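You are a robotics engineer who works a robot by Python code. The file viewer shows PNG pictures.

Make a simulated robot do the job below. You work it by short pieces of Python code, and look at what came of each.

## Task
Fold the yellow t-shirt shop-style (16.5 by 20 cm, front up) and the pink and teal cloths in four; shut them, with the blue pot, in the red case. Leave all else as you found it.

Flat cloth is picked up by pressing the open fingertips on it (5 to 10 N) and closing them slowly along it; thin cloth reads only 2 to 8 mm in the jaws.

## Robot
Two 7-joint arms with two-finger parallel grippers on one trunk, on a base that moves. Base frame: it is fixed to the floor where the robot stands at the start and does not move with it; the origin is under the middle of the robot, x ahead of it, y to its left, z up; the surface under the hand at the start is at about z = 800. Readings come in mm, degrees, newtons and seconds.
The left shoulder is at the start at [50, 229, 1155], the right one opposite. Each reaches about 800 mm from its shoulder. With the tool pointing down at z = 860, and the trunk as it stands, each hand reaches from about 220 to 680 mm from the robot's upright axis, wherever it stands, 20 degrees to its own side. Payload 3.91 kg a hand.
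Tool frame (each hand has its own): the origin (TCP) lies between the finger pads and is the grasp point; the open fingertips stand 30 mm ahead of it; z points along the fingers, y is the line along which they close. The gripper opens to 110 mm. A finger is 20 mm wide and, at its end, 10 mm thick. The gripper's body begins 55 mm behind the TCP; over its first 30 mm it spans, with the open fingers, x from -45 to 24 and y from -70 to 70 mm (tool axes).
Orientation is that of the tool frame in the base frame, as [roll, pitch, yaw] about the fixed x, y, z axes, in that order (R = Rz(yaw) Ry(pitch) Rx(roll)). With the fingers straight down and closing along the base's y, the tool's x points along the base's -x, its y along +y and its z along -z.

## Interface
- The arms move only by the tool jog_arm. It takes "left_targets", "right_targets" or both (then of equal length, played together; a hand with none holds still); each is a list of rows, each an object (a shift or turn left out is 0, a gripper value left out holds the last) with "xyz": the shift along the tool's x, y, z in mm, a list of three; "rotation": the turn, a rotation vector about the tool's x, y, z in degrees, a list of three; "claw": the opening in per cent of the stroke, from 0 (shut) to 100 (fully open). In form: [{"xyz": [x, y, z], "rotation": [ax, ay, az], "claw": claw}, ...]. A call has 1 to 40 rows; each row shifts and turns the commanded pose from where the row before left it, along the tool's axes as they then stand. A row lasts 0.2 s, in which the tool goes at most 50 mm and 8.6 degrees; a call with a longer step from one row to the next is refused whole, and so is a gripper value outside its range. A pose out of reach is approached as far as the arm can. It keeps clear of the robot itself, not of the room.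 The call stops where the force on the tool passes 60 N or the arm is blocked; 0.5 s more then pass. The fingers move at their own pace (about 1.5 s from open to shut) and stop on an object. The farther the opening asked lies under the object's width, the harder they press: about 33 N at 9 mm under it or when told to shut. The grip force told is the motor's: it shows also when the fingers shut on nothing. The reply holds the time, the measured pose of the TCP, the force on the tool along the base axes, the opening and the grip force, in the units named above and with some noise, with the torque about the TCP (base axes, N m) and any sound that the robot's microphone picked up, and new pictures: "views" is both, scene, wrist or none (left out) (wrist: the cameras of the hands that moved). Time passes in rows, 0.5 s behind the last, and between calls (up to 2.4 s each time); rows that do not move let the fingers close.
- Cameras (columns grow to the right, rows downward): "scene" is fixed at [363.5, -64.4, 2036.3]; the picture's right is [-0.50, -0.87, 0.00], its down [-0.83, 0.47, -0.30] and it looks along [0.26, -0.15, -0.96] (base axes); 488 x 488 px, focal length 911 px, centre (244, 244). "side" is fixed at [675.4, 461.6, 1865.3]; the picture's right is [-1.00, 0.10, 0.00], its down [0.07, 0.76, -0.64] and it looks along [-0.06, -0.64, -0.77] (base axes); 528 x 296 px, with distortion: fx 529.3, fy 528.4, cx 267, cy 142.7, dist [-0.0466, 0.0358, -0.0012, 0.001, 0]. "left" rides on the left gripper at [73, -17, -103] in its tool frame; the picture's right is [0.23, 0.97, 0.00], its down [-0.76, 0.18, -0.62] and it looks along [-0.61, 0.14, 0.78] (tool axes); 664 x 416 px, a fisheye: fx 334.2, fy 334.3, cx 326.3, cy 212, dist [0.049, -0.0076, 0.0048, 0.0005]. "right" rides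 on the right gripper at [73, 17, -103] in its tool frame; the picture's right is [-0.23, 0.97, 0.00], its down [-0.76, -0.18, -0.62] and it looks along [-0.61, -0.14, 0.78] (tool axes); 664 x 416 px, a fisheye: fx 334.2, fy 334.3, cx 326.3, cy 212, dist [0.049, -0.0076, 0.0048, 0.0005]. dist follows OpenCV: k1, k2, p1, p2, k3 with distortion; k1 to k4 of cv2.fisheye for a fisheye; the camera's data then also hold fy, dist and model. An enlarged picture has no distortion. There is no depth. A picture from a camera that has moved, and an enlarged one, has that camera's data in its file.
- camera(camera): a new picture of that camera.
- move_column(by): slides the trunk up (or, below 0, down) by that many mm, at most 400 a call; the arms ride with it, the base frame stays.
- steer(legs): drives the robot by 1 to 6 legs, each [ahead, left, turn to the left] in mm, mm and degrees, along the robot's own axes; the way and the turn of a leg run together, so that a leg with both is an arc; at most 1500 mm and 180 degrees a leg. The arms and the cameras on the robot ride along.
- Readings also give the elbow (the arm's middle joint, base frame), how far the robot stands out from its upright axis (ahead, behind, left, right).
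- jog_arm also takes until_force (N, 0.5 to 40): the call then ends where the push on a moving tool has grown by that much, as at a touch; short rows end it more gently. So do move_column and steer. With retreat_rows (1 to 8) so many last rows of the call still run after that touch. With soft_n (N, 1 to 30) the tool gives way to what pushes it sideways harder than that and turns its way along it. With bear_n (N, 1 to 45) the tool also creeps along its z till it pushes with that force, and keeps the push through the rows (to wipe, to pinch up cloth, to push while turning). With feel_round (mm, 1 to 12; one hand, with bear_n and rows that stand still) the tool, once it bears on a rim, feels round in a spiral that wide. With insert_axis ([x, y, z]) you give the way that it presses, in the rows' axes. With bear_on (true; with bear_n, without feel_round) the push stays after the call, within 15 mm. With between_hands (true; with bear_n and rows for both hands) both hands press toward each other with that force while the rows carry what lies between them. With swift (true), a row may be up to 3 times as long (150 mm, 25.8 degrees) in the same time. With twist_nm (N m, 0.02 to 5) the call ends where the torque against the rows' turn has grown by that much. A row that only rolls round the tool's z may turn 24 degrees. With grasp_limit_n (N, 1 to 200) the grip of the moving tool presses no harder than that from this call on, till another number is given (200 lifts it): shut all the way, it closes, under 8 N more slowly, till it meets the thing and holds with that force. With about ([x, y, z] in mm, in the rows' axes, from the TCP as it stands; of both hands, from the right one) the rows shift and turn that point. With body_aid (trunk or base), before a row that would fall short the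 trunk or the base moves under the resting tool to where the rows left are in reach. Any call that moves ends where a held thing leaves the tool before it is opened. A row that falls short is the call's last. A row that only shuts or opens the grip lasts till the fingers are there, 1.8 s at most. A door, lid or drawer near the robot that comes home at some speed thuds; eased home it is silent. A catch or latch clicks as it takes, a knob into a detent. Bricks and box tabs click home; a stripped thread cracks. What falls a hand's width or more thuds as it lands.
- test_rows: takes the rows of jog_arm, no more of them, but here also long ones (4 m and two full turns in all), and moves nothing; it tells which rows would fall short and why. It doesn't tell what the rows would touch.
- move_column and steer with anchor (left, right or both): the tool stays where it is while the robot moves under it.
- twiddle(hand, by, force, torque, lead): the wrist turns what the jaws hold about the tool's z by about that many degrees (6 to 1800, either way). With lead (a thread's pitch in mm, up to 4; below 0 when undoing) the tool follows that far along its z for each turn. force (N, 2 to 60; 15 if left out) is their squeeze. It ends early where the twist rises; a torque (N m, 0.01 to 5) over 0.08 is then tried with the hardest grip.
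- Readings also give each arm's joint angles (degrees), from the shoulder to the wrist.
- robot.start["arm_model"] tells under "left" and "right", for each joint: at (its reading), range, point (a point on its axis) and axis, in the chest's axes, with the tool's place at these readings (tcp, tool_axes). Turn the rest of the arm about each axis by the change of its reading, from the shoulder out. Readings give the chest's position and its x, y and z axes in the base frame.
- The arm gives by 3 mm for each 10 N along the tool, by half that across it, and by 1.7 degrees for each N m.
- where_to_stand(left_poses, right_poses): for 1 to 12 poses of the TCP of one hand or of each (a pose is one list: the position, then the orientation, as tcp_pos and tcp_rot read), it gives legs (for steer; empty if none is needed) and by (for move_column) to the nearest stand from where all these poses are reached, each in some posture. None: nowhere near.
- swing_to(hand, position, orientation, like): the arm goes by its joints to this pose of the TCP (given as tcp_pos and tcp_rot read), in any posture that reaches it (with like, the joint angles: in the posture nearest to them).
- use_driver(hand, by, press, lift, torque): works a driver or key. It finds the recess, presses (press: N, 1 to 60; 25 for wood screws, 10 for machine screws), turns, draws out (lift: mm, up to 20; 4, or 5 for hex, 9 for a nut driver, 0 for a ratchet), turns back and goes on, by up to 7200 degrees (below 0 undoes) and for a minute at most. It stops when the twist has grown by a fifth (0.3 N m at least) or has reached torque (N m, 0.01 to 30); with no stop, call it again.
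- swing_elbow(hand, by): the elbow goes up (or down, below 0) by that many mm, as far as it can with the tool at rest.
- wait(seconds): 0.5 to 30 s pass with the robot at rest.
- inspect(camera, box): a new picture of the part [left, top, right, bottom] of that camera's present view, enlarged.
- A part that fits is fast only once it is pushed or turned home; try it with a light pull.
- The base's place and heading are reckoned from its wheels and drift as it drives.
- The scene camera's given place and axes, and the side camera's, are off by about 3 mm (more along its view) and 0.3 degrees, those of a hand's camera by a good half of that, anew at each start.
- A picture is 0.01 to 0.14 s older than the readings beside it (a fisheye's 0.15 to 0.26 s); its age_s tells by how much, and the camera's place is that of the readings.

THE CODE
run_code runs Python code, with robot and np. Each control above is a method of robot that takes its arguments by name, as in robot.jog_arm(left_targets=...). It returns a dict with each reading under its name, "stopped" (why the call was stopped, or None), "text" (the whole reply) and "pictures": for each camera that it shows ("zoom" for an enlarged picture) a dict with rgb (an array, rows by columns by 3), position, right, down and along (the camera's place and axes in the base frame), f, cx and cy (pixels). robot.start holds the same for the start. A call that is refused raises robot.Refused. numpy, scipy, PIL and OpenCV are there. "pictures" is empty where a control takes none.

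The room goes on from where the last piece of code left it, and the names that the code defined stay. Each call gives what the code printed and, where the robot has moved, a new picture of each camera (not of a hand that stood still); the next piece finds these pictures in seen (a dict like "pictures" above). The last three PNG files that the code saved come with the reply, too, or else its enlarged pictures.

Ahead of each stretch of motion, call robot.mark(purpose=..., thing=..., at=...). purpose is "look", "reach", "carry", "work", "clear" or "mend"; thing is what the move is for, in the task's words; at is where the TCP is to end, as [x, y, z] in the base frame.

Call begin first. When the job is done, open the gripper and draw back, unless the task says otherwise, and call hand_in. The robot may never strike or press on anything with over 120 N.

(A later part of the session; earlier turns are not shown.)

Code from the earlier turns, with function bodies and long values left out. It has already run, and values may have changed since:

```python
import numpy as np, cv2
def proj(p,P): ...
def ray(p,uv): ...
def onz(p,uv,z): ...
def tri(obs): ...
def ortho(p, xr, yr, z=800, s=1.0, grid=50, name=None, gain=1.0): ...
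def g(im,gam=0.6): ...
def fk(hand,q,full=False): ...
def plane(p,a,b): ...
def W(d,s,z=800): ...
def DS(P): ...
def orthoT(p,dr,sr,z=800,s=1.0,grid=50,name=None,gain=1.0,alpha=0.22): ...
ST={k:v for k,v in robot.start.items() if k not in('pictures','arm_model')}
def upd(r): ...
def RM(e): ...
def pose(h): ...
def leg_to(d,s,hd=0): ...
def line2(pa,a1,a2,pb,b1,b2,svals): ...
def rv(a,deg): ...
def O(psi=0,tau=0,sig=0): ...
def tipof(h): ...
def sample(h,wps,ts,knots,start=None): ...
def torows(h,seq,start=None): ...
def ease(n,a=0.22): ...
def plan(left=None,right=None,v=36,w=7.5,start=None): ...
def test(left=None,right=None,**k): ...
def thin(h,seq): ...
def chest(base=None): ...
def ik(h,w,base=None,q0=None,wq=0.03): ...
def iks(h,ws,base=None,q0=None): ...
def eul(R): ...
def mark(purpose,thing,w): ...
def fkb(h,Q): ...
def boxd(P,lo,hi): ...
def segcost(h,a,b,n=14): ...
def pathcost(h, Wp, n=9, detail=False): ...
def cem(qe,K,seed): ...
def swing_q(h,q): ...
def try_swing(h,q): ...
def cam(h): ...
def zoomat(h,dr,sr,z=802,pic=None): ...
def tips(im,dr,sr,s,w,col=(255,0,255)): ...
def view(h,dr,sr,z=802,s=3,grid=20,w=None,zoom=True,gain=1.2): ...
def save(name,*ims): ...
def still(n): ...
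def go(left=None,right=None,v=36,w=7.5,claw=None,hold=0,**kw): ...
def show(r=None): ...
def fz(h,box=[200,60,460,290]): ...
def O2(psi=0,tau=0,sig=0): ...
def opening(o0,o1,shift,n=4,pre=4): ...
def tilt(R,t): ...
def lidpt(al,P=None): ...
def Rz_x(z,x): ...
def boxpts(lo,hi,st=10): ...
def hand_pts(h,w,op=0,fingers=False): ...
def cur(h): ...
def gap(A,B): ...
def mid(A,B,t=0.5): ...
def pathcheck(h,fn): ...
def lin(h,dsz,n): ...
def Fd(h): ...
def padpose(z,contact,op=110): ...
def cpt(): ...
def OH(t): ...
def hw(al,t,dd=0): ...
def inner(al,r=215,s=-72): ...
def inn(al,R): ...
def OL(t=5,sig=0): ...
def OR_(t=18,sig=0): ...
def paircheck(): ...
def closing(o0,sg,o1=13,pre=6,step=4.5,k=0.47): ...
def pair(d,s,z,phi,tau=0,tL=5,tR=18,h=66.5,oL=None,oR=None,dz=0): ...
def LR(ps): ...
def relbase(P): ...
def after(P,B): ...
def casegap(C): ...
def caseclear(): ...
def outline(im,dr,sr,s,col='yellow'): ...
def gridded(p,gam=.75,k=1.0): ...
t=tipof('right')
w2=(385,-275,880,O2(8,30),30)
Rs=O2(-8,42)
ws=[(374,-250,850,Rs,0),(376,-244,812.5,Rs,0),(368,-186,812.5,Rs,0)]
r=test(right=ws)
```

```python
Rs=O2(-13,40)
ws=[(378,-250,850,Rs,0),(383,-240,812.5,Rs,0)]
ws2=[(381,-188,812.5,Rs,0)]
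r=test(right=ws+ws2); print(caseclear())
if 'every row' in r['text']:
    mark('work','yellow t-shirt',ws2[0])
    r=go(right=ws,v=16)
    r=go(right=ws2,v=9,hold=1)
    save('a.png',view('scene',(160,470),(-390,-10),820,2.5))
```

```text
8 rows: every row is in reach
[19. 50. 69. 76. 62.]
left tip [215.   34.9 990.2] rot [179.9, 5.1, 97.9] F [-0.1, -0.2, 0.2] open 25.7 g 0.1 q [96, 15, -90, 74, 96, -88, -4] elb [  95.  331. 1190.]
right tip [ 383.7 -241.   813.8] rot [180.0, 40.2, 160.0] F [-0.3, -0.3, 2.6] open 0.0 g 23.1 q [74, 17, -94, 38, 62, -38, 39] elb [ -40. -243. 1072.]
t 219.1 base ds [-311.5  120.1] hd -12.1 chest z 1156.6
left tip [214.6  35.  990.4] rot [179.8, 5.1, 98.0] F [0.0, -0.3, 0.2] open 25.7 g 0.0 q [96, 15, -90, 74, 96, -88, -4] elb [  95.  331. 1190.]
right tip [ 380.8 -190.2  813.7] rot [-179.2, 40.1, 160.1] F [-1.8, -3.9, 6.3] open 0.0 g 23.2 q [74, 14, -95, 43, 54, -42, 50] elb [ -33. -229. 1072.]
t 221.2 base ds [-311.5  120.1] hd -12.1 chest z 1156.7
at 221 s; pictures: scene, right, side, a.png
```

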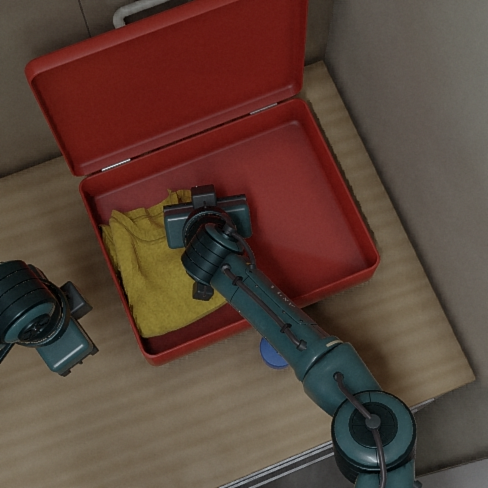

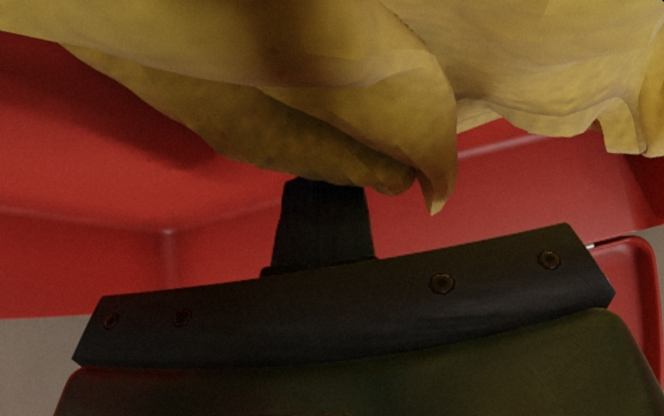

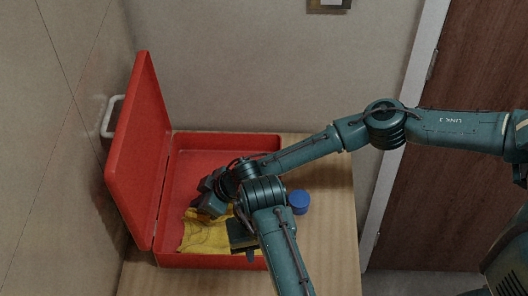

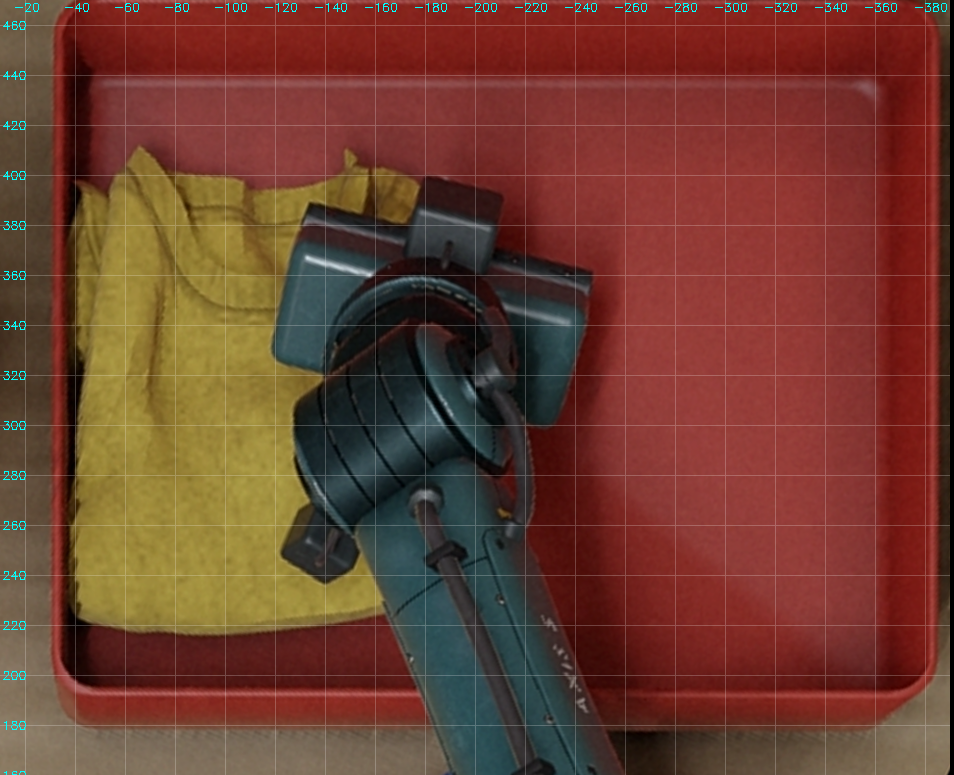

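```python
w2=(265,-170,965,O2(-8,22),30)
ws=[(376,-204,824,None),(355,-205,880,None),w2]
r=test(right=ws); print(caseclear())
assert 'every row' in r['text']
mark('clear','yellow t-shirt',w2)
r=go(right=ws,v=30)
B=(-311,555,0)
print(after(W(*tipof('right')),B),after(W(*tipof('left')),B))
a_=after(W(*tipof('left')),B)
mark('reach','pink cloth',(a_[0],a_[1],990))
r=upd(robot.steer(legs=[leg_to(*B)])); show(r)
save('a.png',outline(view('scene',(160,470),(-390,-10),820,2.5),None,None,2.5))
```

```text
8 rows: every row is in reach
[ 19.  57.  80. 121.  76.]
left tip [215.1  34.8 990.1] rot [179.9, 5.1, 98.0] F [-0.1, -0.1, 0.1] open 25.7 g 0.0 q [96, 15, -90, 74, 96, -88, -4] elb [  94.  331. 1189.]
right tip [ 265.  -170.1  963.3] rot [179.9, 21.9, 165.4] F [-0.4, 0.1, 0.1] open 30.0 g 0.0 q [93, 32, -92, 79, 77, -74, 45] elb [ -73. -315. 1167.]
t 223.4 base ds [-311.5  120.1] hd -12.1 chest z 1154.5
[313. 392.] [222. 582.]
left tip [217.9 601.7 990. ] rot [179.9, 5.1, 111.2] F [-0.2, -0.1, 0.2] open 25.7 g 0.0 q [96, 15, -90, 74, 96, -88, -4] elb [  33.  862. 1189.]
right tip [314.4 414.5 962.8] rot [179.9, 21.9, 178.6] F [-0.5, 0.3, -0.2] open 30.0 g 0.0 q [93, 32, -92, 79, 77, -74, 45] elb [  18.  196. 1167.]
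t 227.9 base ds [-310.6  563.8] hd 1.2 chest z 1154.5
rect [167. 193.] angle 0.5 fill 0.88
at 228 s; pictures: scene, right, left, side, a.png
```

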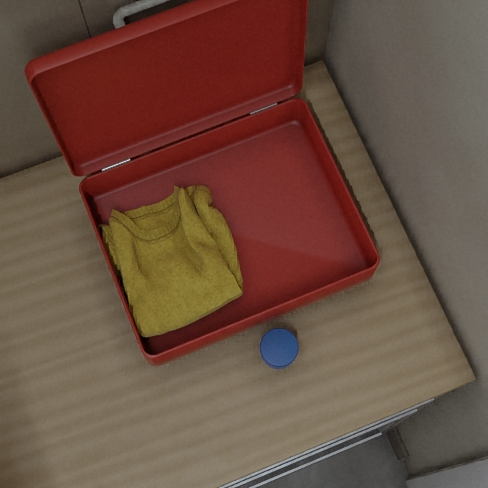

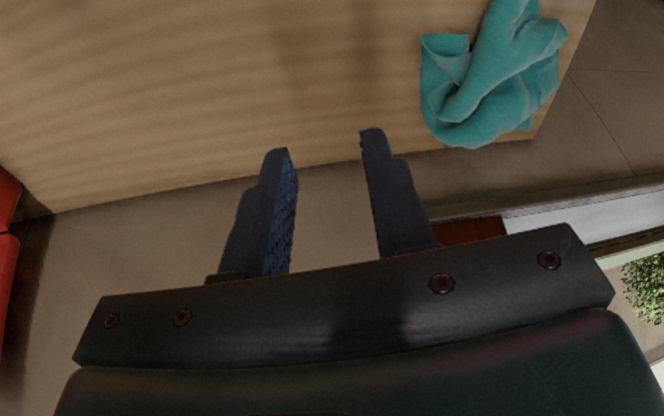

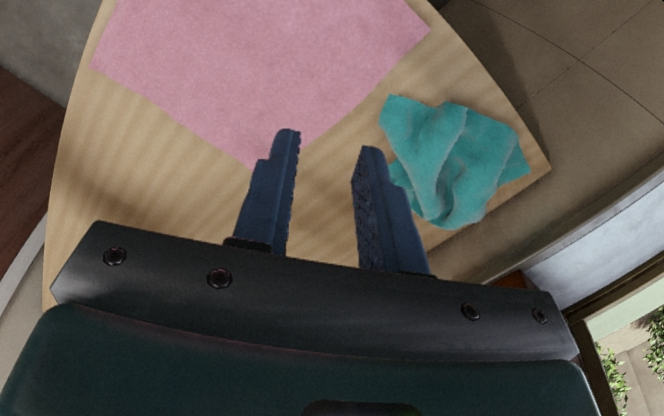

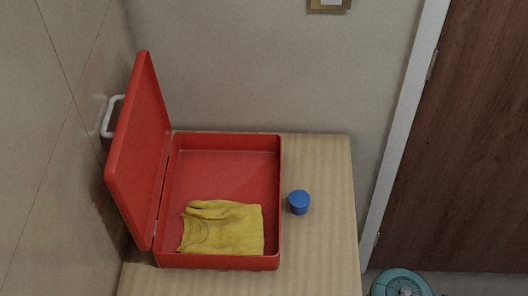

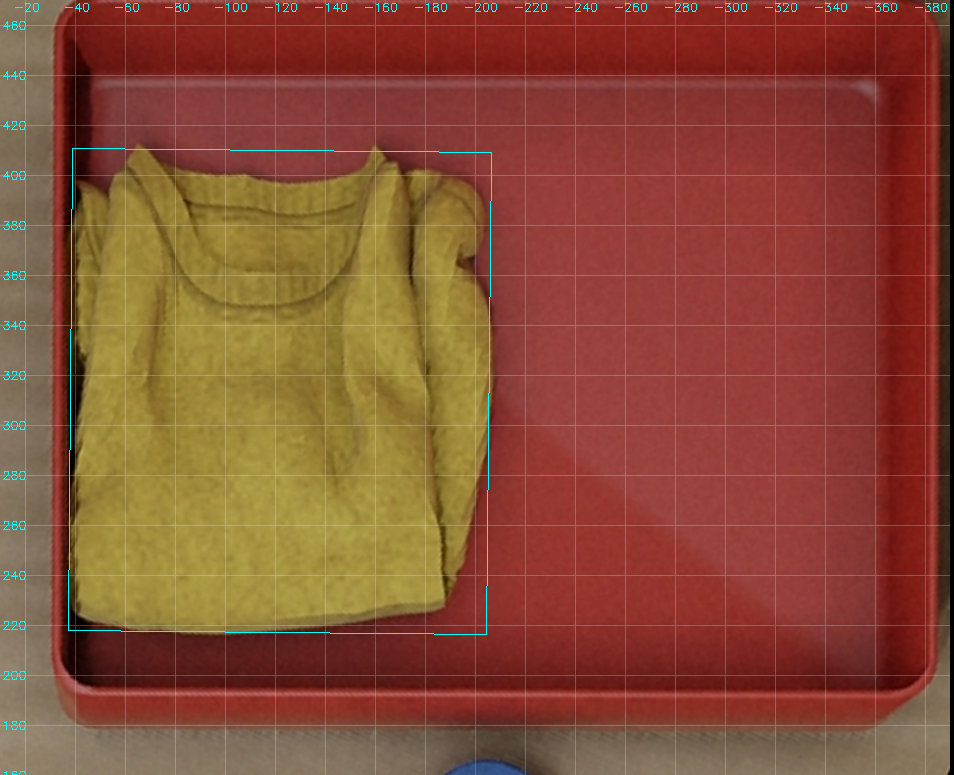

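```python
a=view('left',(-20,540),(380,720),802,1.7,20,zoom=False)
b=view('right',(-20,540),(380,720),802,1.7,20,zoom=False)
save('a.png',a,b)
save('b.png',g(zoomat('left',(280,525),(490,690),815)['rgb'],.8),g(zoomat('right',(280,525),(490,690),815)['rgb'],.8))
```

```text
at 228 s; pictures: a.png, b.png
```

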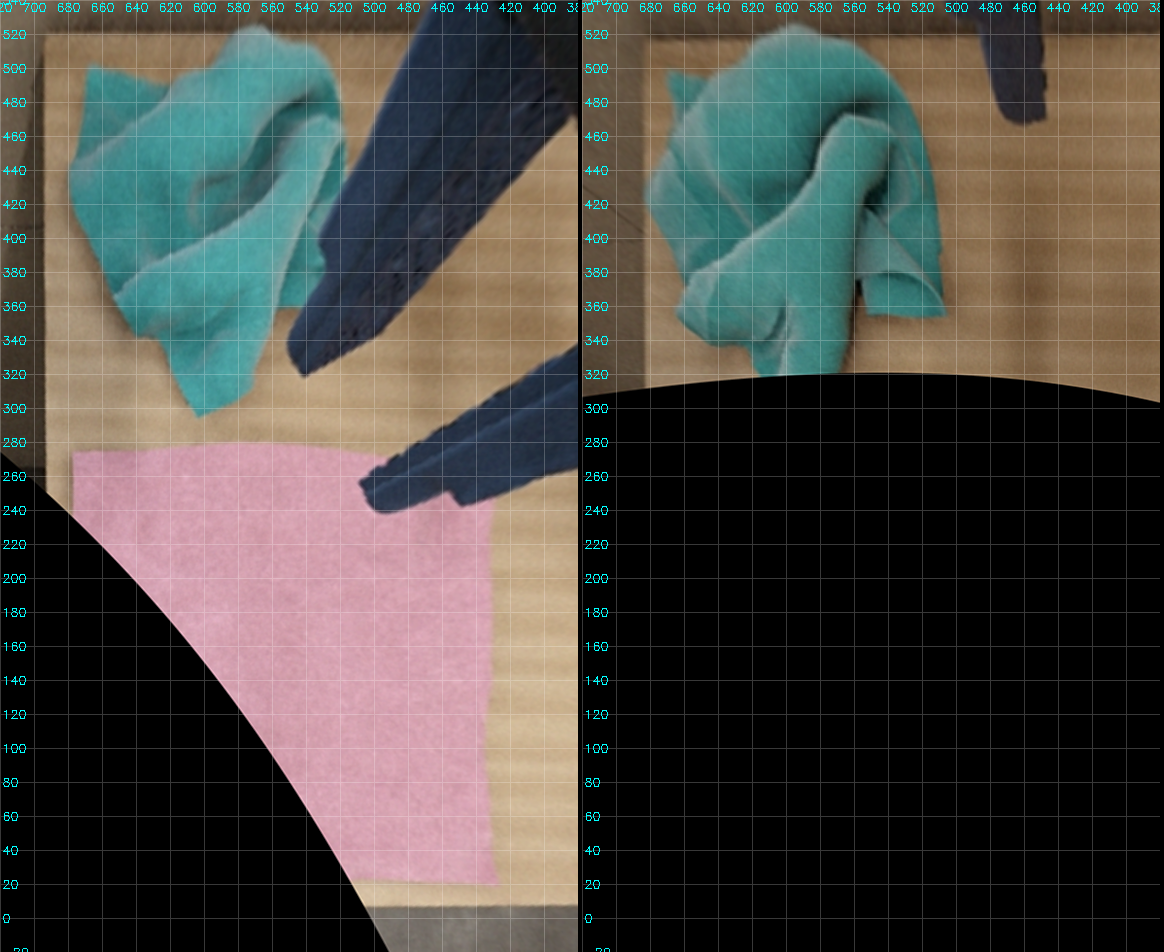

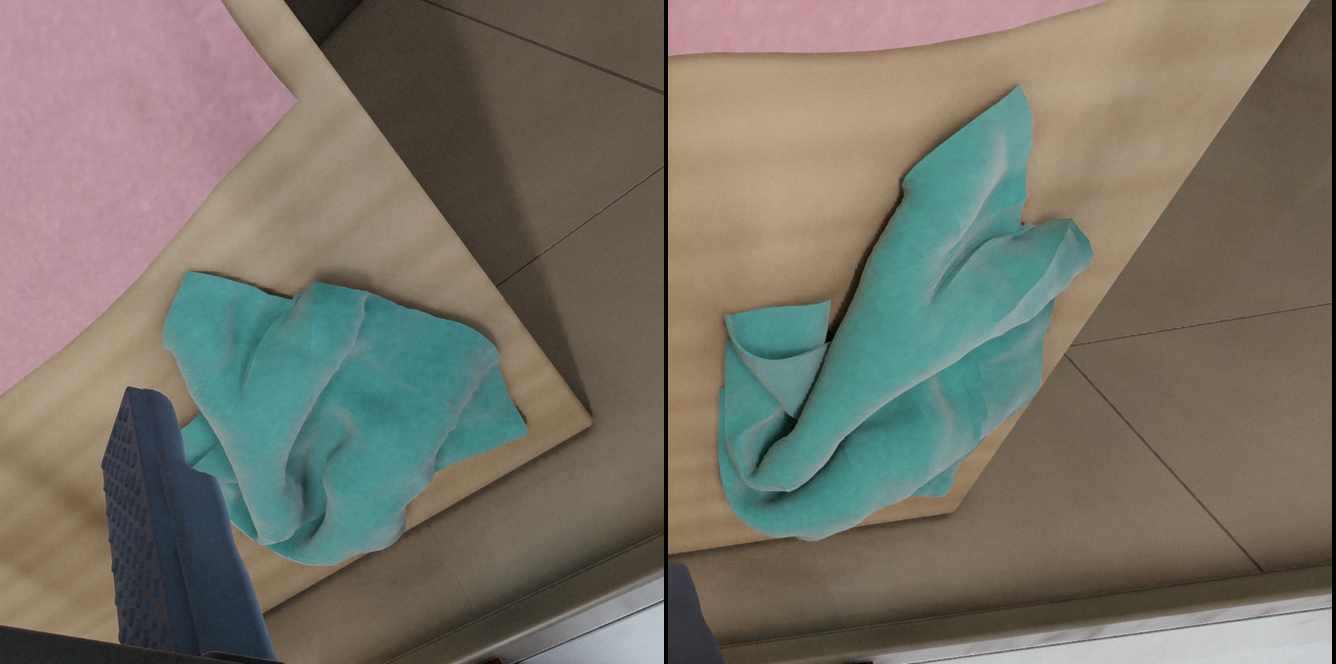

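```python
L,R_=pair(151,552,862,-1.7,0,5,14,h=112,oL=40,oR=40)
wl=[(250,585,950,mid(pose('left')[1],L[3],.5),34),L]
wr=[(130,450,935,mid(pose('right')[1],R_[3],.5),36),R_]
r=test(left=wl,right=wr); print(paircheck())
iks('left',[L]); iks('right',[R_])
```

```text
21 rows: every row is in reach
[[ 90. 407. 402. 159. 792.]
 [ 88. 408. 405. 159. 792.]
 [ 85. 408. 411. 158. 793.]
 [ 80. 409. 421. 157. 795.]
 [ 74. 412. 434. 154. 799.]
 [ 71. 415. 449. 151. 804.]
 [ 73. 419. 465. 148. 809.]
 [ 78. 426. 482. 143. 815.]
 [ 84. 433. 497. 139. 822.]
 [ 92. 440. 512. 134. 829.]
 [ 99. 447. 527. 129. 836.]
 [106. 455. 542. 123. 845.]
 [111. 465. 559. 116. 856.]
 [115. 476. 564. 108. 868.]
 [119. 489. 560.  99. 882.]
 [122. 502. 558.  89. 897.]
 [125. 516. 550.  79. 912.]
 [128. 525. 545.  71. 925.]
 [131. 522. 541.  65. 934.]
 [132. 520. 540.  61. 935.]
 [133. 519. 539.  60. 935.]]
left [263. 549. 862.] err 0.1 [86, -3, -99, 48, -91, 77, 49] elb [  40.  765. 1129.]
right [ 39. 555. 862.] err 225.0 [112, -20, 144, 128, 103, 88, 73] elb [  19.  438. 1251.]
at 228 s; pictures: scene, side
```

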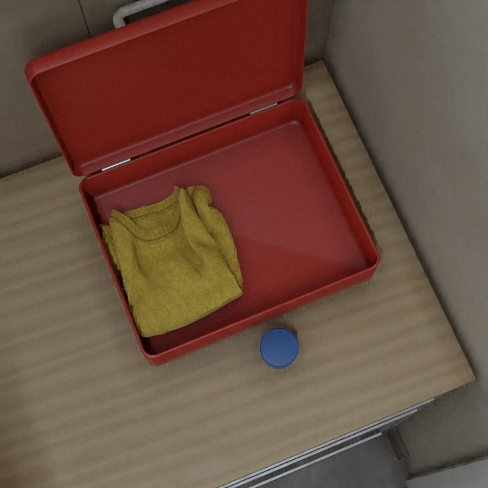

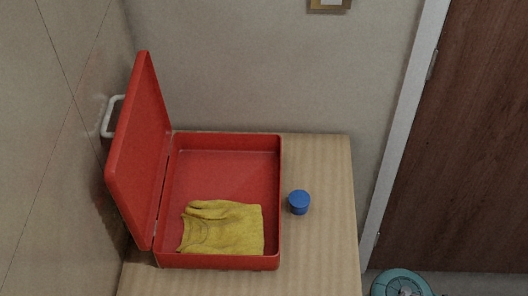

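```python
P=lambda s,z,tau,phi=-1.7,d=151: pair(d,s,z,phi,tau,5,14,h=112)
seq=[P(552,803,0),P(535,870,8),P(480,925,22),P(455,915,30),P(500,850,35),P(555,810,35)]
for i in range(1,len(seq)+1):
    a=LR(seq[:i]); r=test(left=wl+a['left'],right=wr+a['right'])
print(paircheck().min(0))
```

```text
23 rows: every row is in reach
25 rows: every row is in reach
28 rows: every row is in reach
29 rows: every row is in reach
32 rows: every row is in reach
34 rows: every row is in reach
[ 72. 407. 401. -10. 792.]
at 228 s; pictures: scene, side
```

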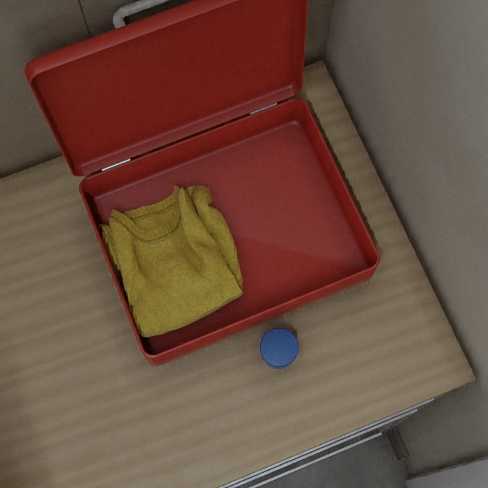

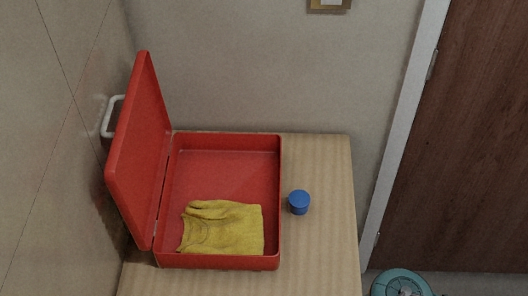

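```python
mark('reach','pink cloth',L)
r=go(left=wl,right=wr,hold=1)
def wide(h,box=None):
    return robot.inspect(camera=h,box=box or [0,0,664,416])['pictures']['zoom']
a=orthoT(wide('left'),(-10,320),(390,720),802,1.9,20,None,1.1); b=orthoT(wide('right'),(-10,320),(390,720),802,1.9,20,None,1.1)
save('a.png',a,b)
```

```text
left tip [263.2 548.  862.2] rot [-180.0, -5.0, -8.8] F [-0.1, -0.1, 0.3] open 39.6 g 0.1 q [84, -3, -95, 48, 85, -79, -131] elb [  39.  765. 1120.]
right tip [ 38.6 555.5 862.1] rot [179.9, 14.3, 171.6] F [-0.4, 0.1, 0.2] open 40.3 g 0.1 q [83, 19, -99, 121, 64, -88, 107] elb [  41.  264. 1113.]
t 232.9 base ds [-310.7  564. ] hd 1.2 chest z 1153.6
at 233 s; pictures: scene, right, left, side, a.png
```

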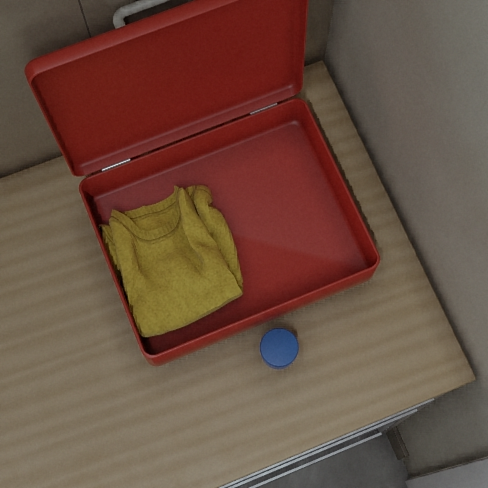

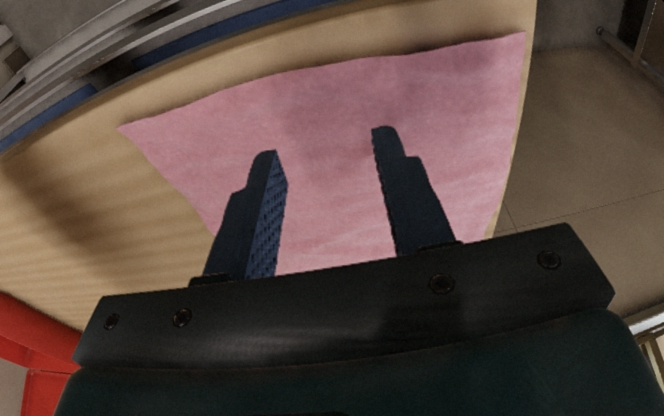

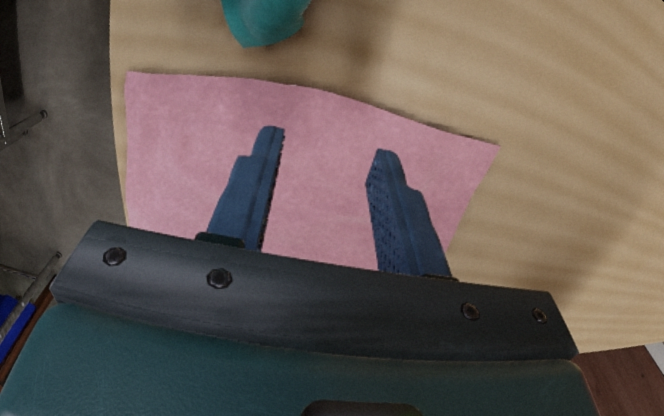

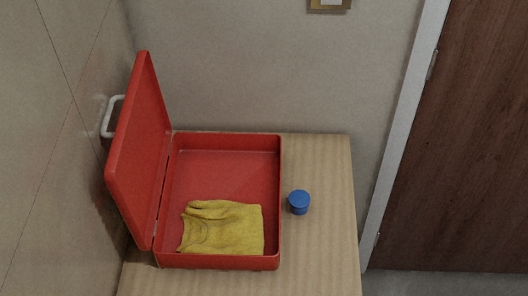

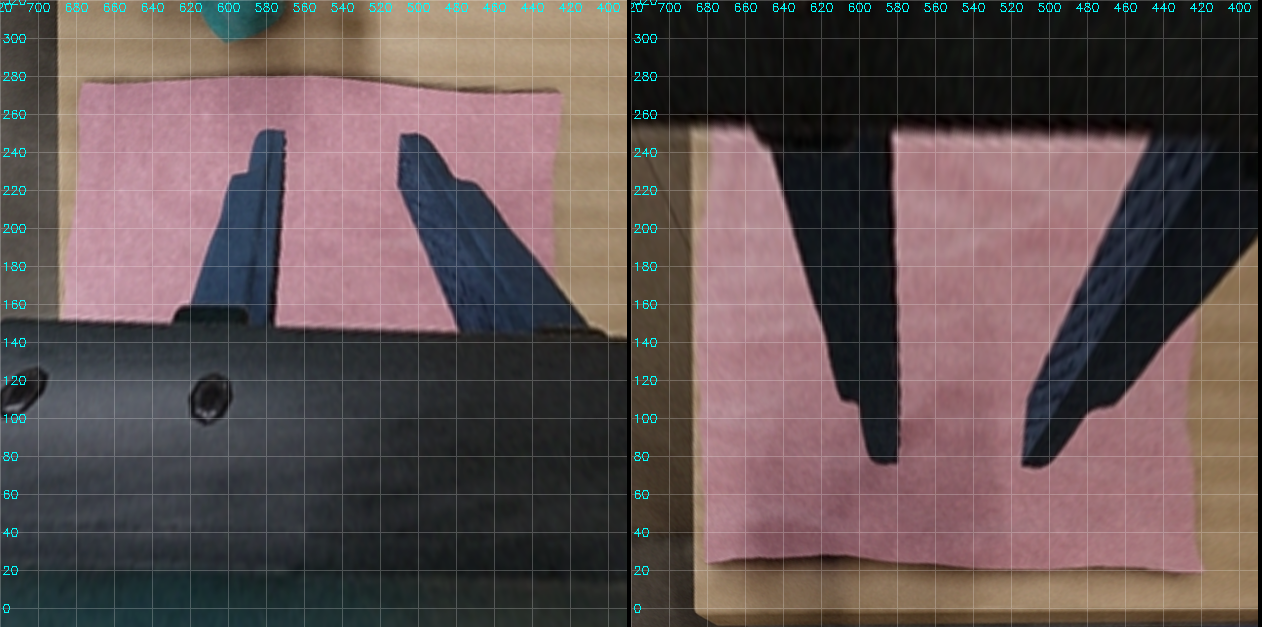

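```python
L,R_=pair(152,550.5,808,-1.0,0,5,12,h=112,oL=38,oR=38)
L=(264,550.5,807,L[3],38); R_=(41,550.5,808,R_[3],38)
r=go(left=[L],right=[R_],v=20)
mark('work','pink cloth',(264,550.5,802,L[3]))
rows=closing(38,0,o1=14)
r=upd(robot.jog_arm(left_targets=rows,right_targets=rows,bear_n=9)); show(r)
save('a.png',fz('left'),fz('right'))
```

```text
left tip [263.5 550.6 806.5] rot [180.0, -4.9, -7.8] F [-0.2, -0.1, 0.4] open 39.6 g 0.1 q [79, -5, -98, 43, 84, -74, -132] elb [  34.  754. 1092.]
right tip [ 41.2 550.2 807.5] rot [-180.0, 11.8, 171.5] F [-0.6, 0.5, 0.1] open 40.3 g 0.0 q [77, 19, -104, 116, 59, -82, 104] elb [  34.  259. 1083.]
t 234.2 base ds [-310.7  564. ] hd 1.2 chest z 1153.8
left tip [264.9 550.7 799.7] rot [-179.9, -5.5, -8.1] F [0.4, 0.5, 8.6] open 2.3 g 33.1 q [78, -6, -98, 42, 83, -73, -133] elb [  32.  751. 1087.]
right tip [ 42.5 552.2 803.4] rot [179.9, 11.7, 171.9] F [-1.0, 0.8, 9.7] open 4.3 g 3.8 q [76, 19, -103, 115, 59, -82, 103] elb [  34.  260. 1079.]
t 247.3 base ds [-310.7  564. ] hd 1.2 chest z 1154.1
at 247 s; pictures: scene, right, left, side, a.png
```

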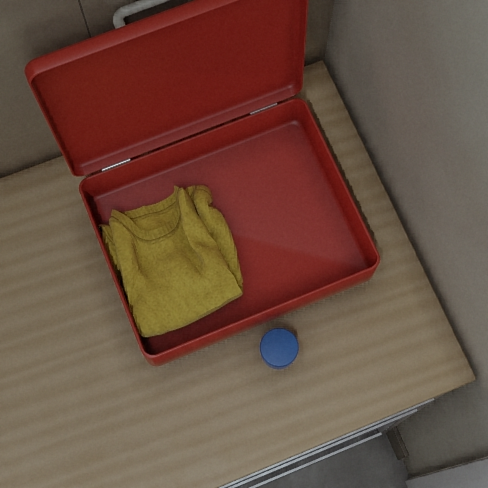

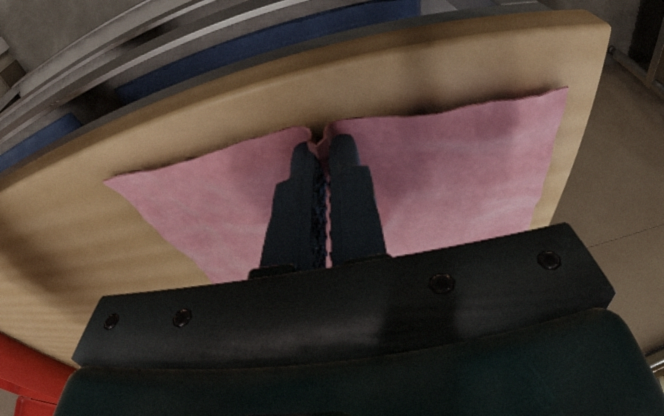

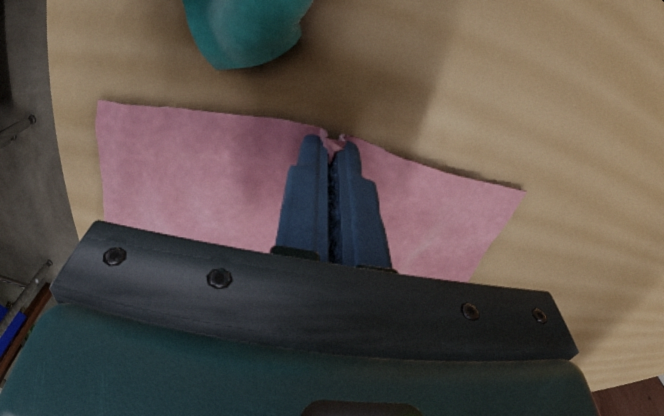

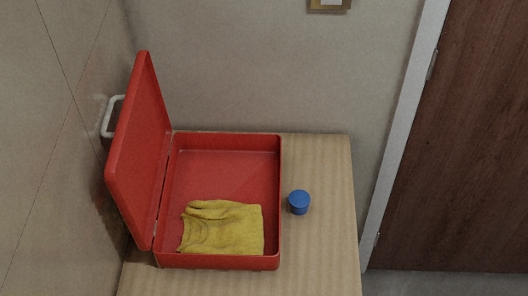

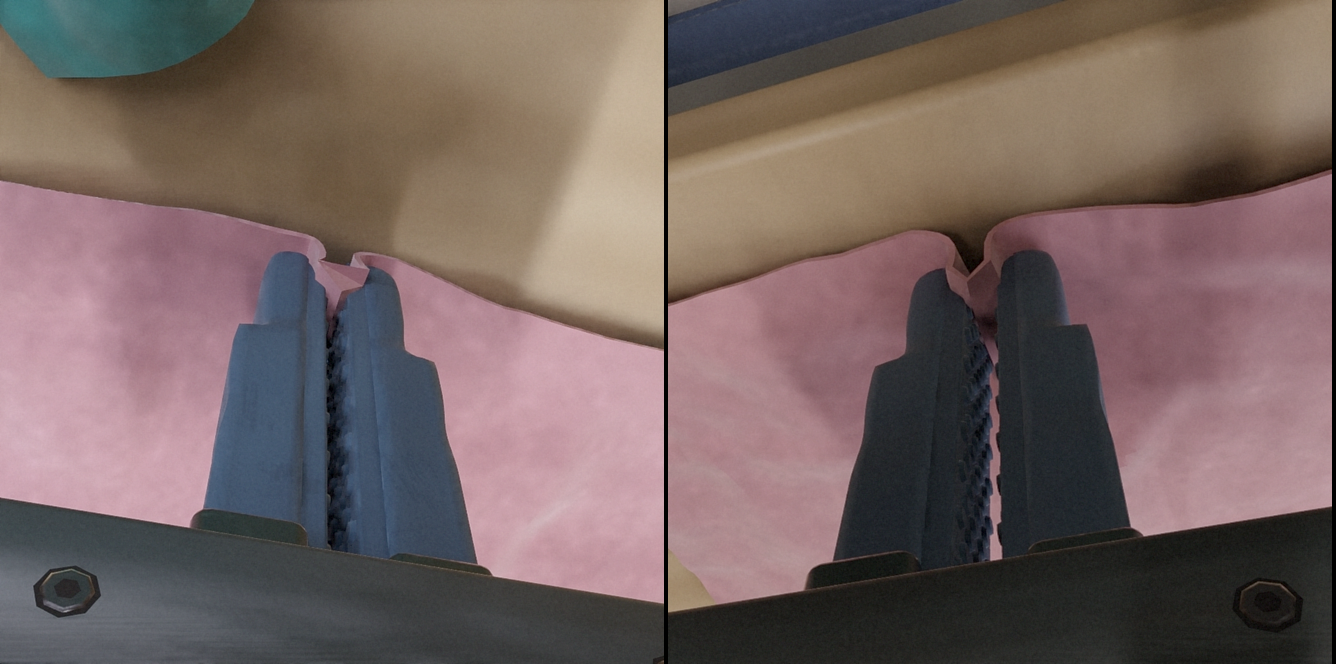

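```python
r=upd(robot.jog_arm(right_targets=[{'claw':0}]+still(1),grasp_limit_n=200)); show(r)
P=lambda s,z,tau,phi=-1.0,d=153,h=112: pair(d,s,z,phi,tau,5,12,h=h)
seq=[P(551,830,0),P(540,885,6),P(500,928,20),P(452,928,28)]
if ST['right_grip_force' if 'right_grip_force' in ST else [k for k in ST if 'right' in k and 'grip' in k][0]]>10:
    r=go(**LR(seq),v=24,hold=3)
    save('a.png',g(wide('left')['rgb'],.8),g(wide('right')['rgb'],.8))
```

```text
left tip [264.9 550.7 799.7] rot [-179.9, -5.5, -8.1] F [0.5, 0.4, 8.5] open 2.3 g 32.9 q [78, -6, -98, 42, 83, -73, -133] elb [  32.  751. 1087.]
right tip [ 42.4 552.3 803.4] rot [179.9, 11.7, 171.9] F [-1.2, 0.7, 10.2] open 4.3 g 3.6 q [76, 19, -103, 115, 59, -82, 103] elb [  34.  260. 1079.]
t 247.8 base ds [-310.7  564. ] hd 1.2 chest z 1154.1
Traceback (most recent call last):
  File "code108", line 4, in <module>
    if ST['right_grip_force' if 'right_grip_force' in ST else [k for k in ST if 'right' in k and 'grip' in k][0]]>10:
                                                              ~~~~~~~~~~~~~~~~~~~~~~~~~~~~~~~~~~~~~~~~~~~~~~~^^^
IndexError: list index out of range
at 248 s; pictures: scene, side
```

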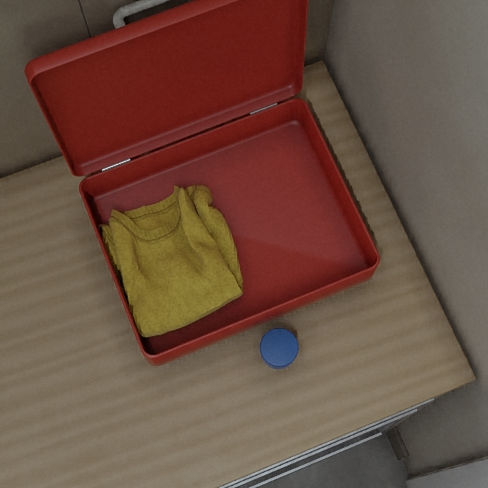

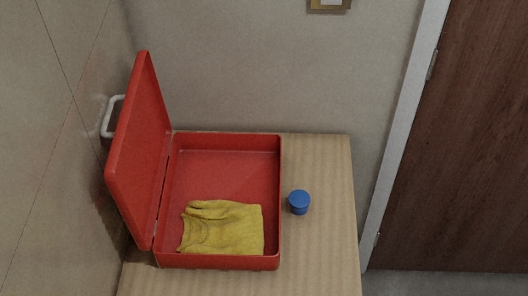

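```python
r=go(**LR(seq),v=24,hold=3)
save('a.png',g(wide('left')['rgb'],.8),g(wide('right')['rgb'],.8))
```

```text
left tip [265.8 450.3 922.8] rot [152.0, -4.0, -5.6] F [-0.1, 0.0, 0.1] open 2.3 g 33.5 q [81, -3, -80, 48, 92, -68, -133] elb [  38.  767. 1112.]
right tip [ 41.8 452.6 924. ] rot [-151.2, 10.6, 177.5] F [-0.2, 0.4, 0.2] open 2.3 g 33.4 q [104, 16, -111, 120, 88, -99, 101] elb [  39.  278. 1221.]
t 250.7 base ds [-310.7  564. ] hd 1.2 chest z 1154.3
at 251 s; pictures: scene, right, left, side, a.png
```

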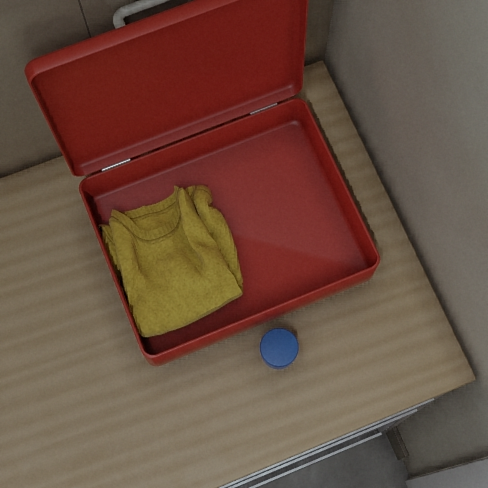

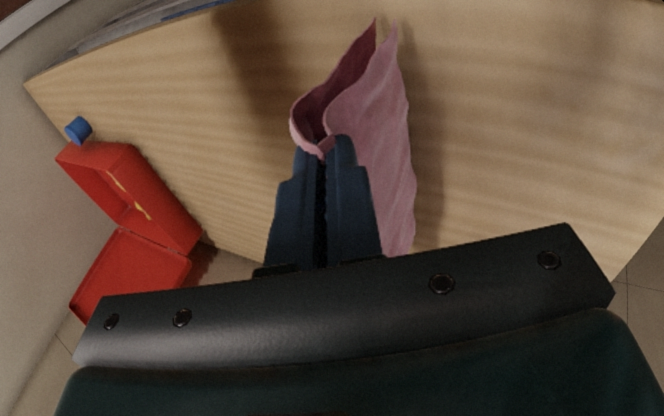

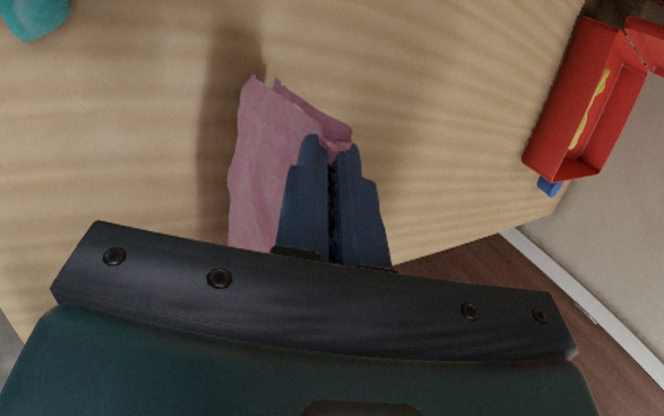

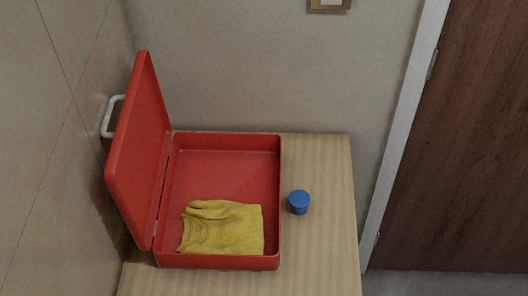

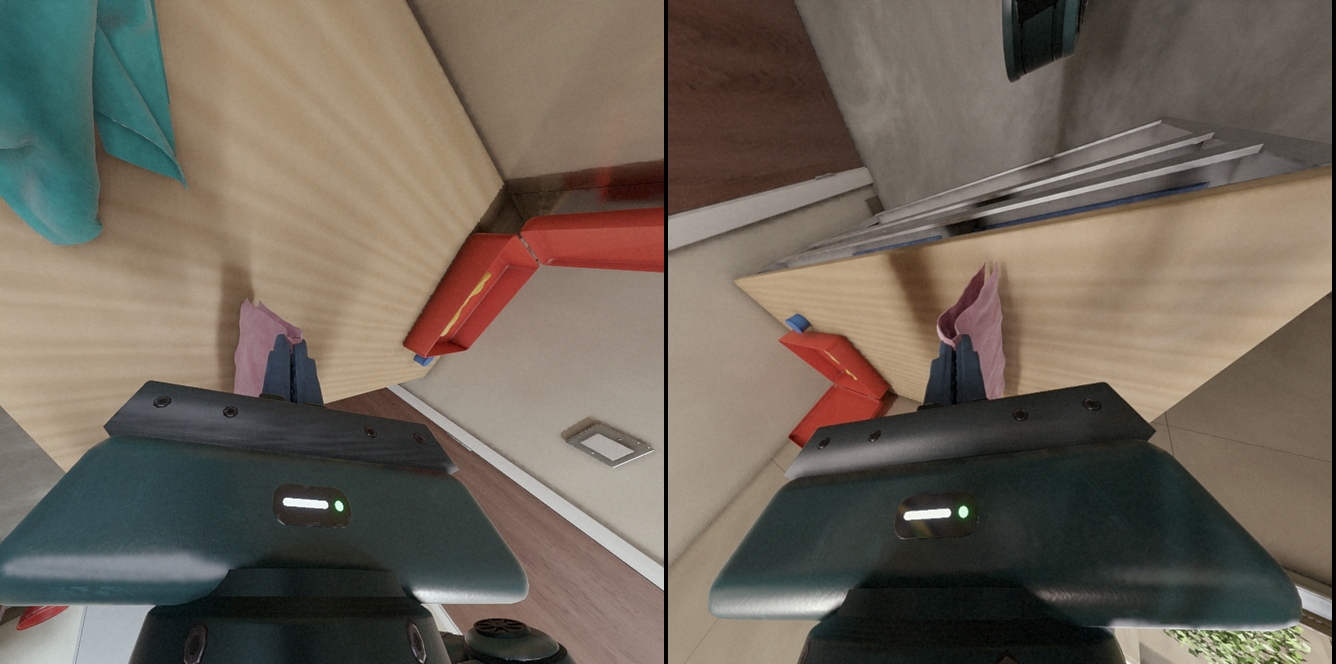

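```python
seq=[P(472,905,31),P(512,858,35),P(552,822,38),P(575,811,38)]
r=test(**LR(seq)); print(paircheck().min(0))
assert 'every row' in r['text']
mark('work','pink cloth',seq[-1][0])
r=go(**LR(seq),v=15,hold=1)
a=orthoT(wide('left'),(-10,320),(370,700),804,1.9,20,None,1.1); b=orthoT(wide('right'),(-10,320),(370,700),804,1.9,20,None,1.1)
save('a.png',a,b); save('b.png',fz('left',[200,20,500,240]),fz('right',[160,20,460,240]))
```

```text
6 rows: every row is in reach
[125. 479. 502.   1. 896.]
left tip [263.9 573.1 810.5] rot [141.8, -3.9, -4.8] F [-2.8, 0.0, 0.2] open 2.3 g 33.0 q [65, 18, -77, 59, 98, -57, -152] elb [   4.  879. 1032.]
right tip [ 40.6 577.5 810.6] rot [-141.4, 9.5, 179.5] F [2.7, -0.4, 0.2] open 2.3 g 32.6 q [86, -17, -120, 83, 86, -100, 99] elb [  31.  449. 1125.]
t 255.7 base ds [-310.7  564. ] hd 1.2 chest z 1154.3
at 256 s; pictures: scene, right, left, side, a.png, b.png
```

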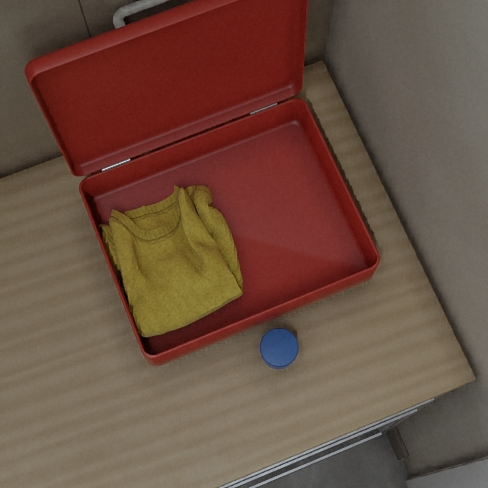

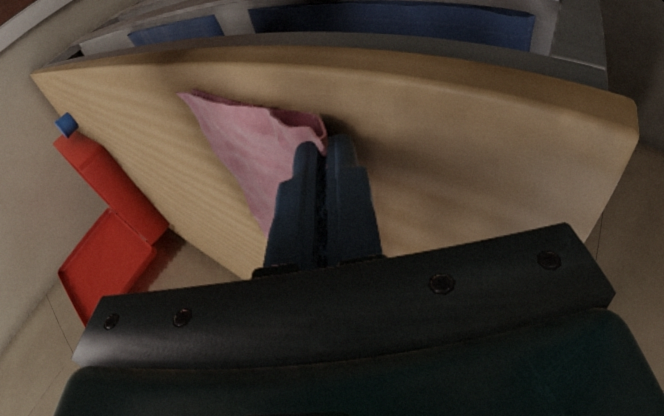

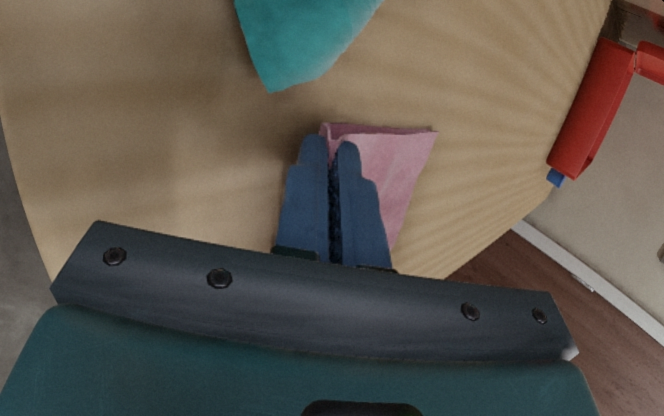

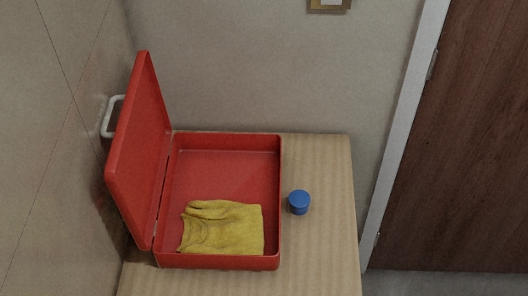

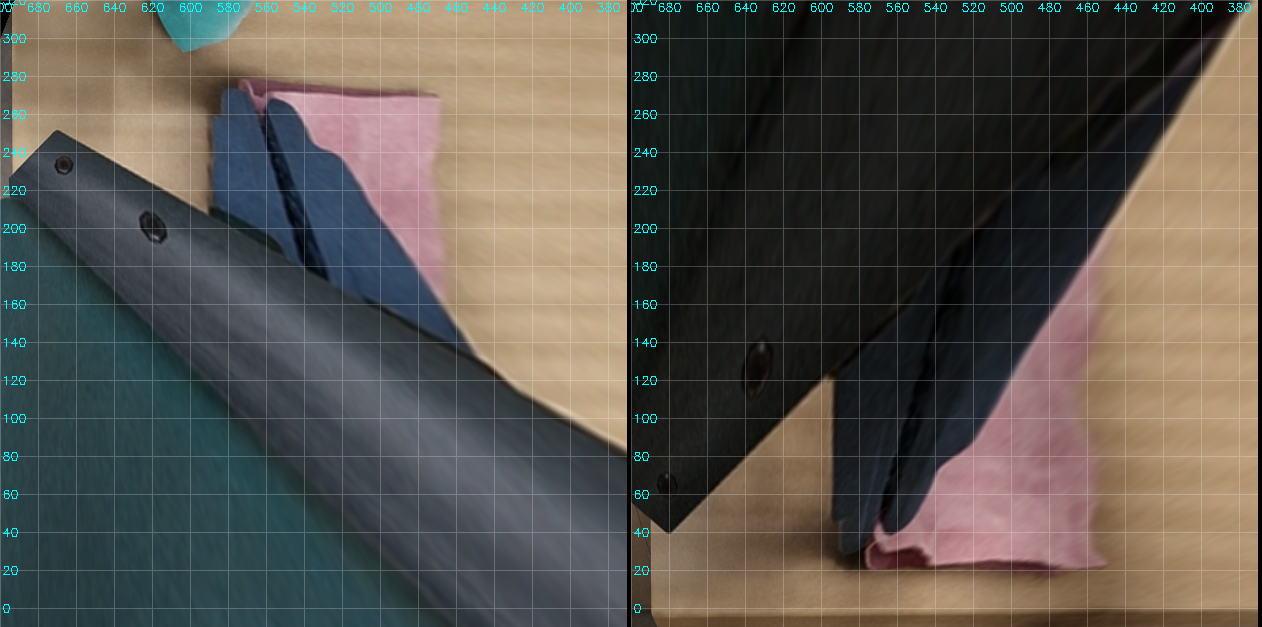

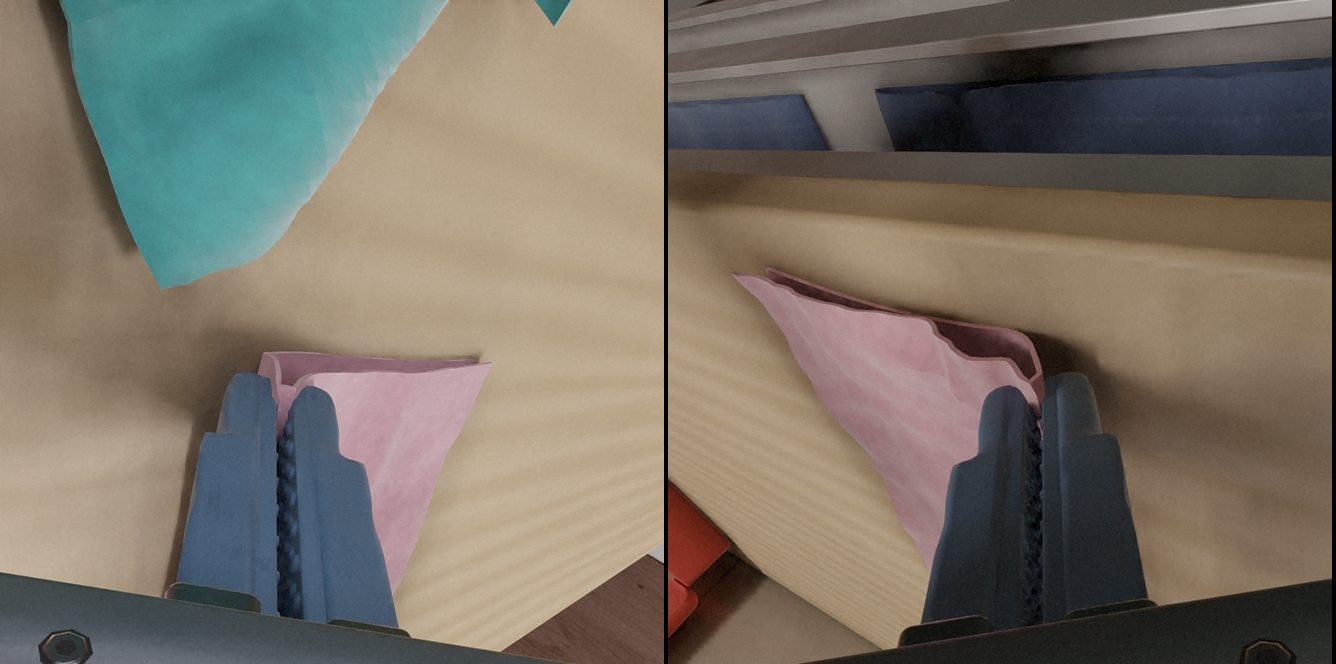

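```python
def release(hs,o1=22,n=3,frac=0.5):
    a={}
    for h in hs:
        R=pose(h)[1]; sg=np.sign(R[2,1]); o0=ST[h+'_opening']
        a[h+'_targets']=opening(o0+2,o1,sg*frac*(o1-o0),n=n,pre=0)+still(2)
    r=upd(robot.jog_arm(**a)); return r
tl,tr=tipof('left'),tipof('right')
Rr=O(88,0)
wl=[(tl[0]+2,tl[1]+14,850,None),(285,625,925,O(-130,5,0),30),(290,635,965,O(-30,10,0),60)]
wr=[(tr[0]-2,tr[1]+14,850,None),(70,540,895,O(20,8,0),30),(148,517,880,Rr,42)]
r=test(left=wl,right=wr); print(paircheck().min(0))
assert 'every row' in r['text']
mark('clear','pink cloth',wl[0])
release(['left','right'])
mark('reach','pink cloth',wr[-1])
r=go(left=wl,right=wr,hold=1)
b=orthoT(wide('right'),(-10,320),(370,700),804,2.5,20,None,1.1)
save('a.png',b)
save('b.png',view('left',(270,540),(470,710),810,3.4))
```

```text
29 rows: every row is in reach
[ 37. 465. 535.   4. 867.]
left tip [289.7 635.1 965.6] rot [175.1, 8.6, 142.6] F [-0.3, -0.1, 0.1] open 60.1 g 0.1 q [91, 12, -87, 62, 82, -87, 18] elb [  38.  846. 1165.]
right tip [148.4 516.3 879.5] rot [179.9, 0.1, -98.9] F [-0.3, 0.6, 0.1] open 41.9 g 0.0 q [92, 22, -103, 93, 91, -78, -16] elb [  38.  243. 1161.]
t 263.1 base ds [-310.7  564. ] hd 1.2 chest z 1157.0
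at 263 s; pictures: scene, right, left, side, a.png, b.png
```

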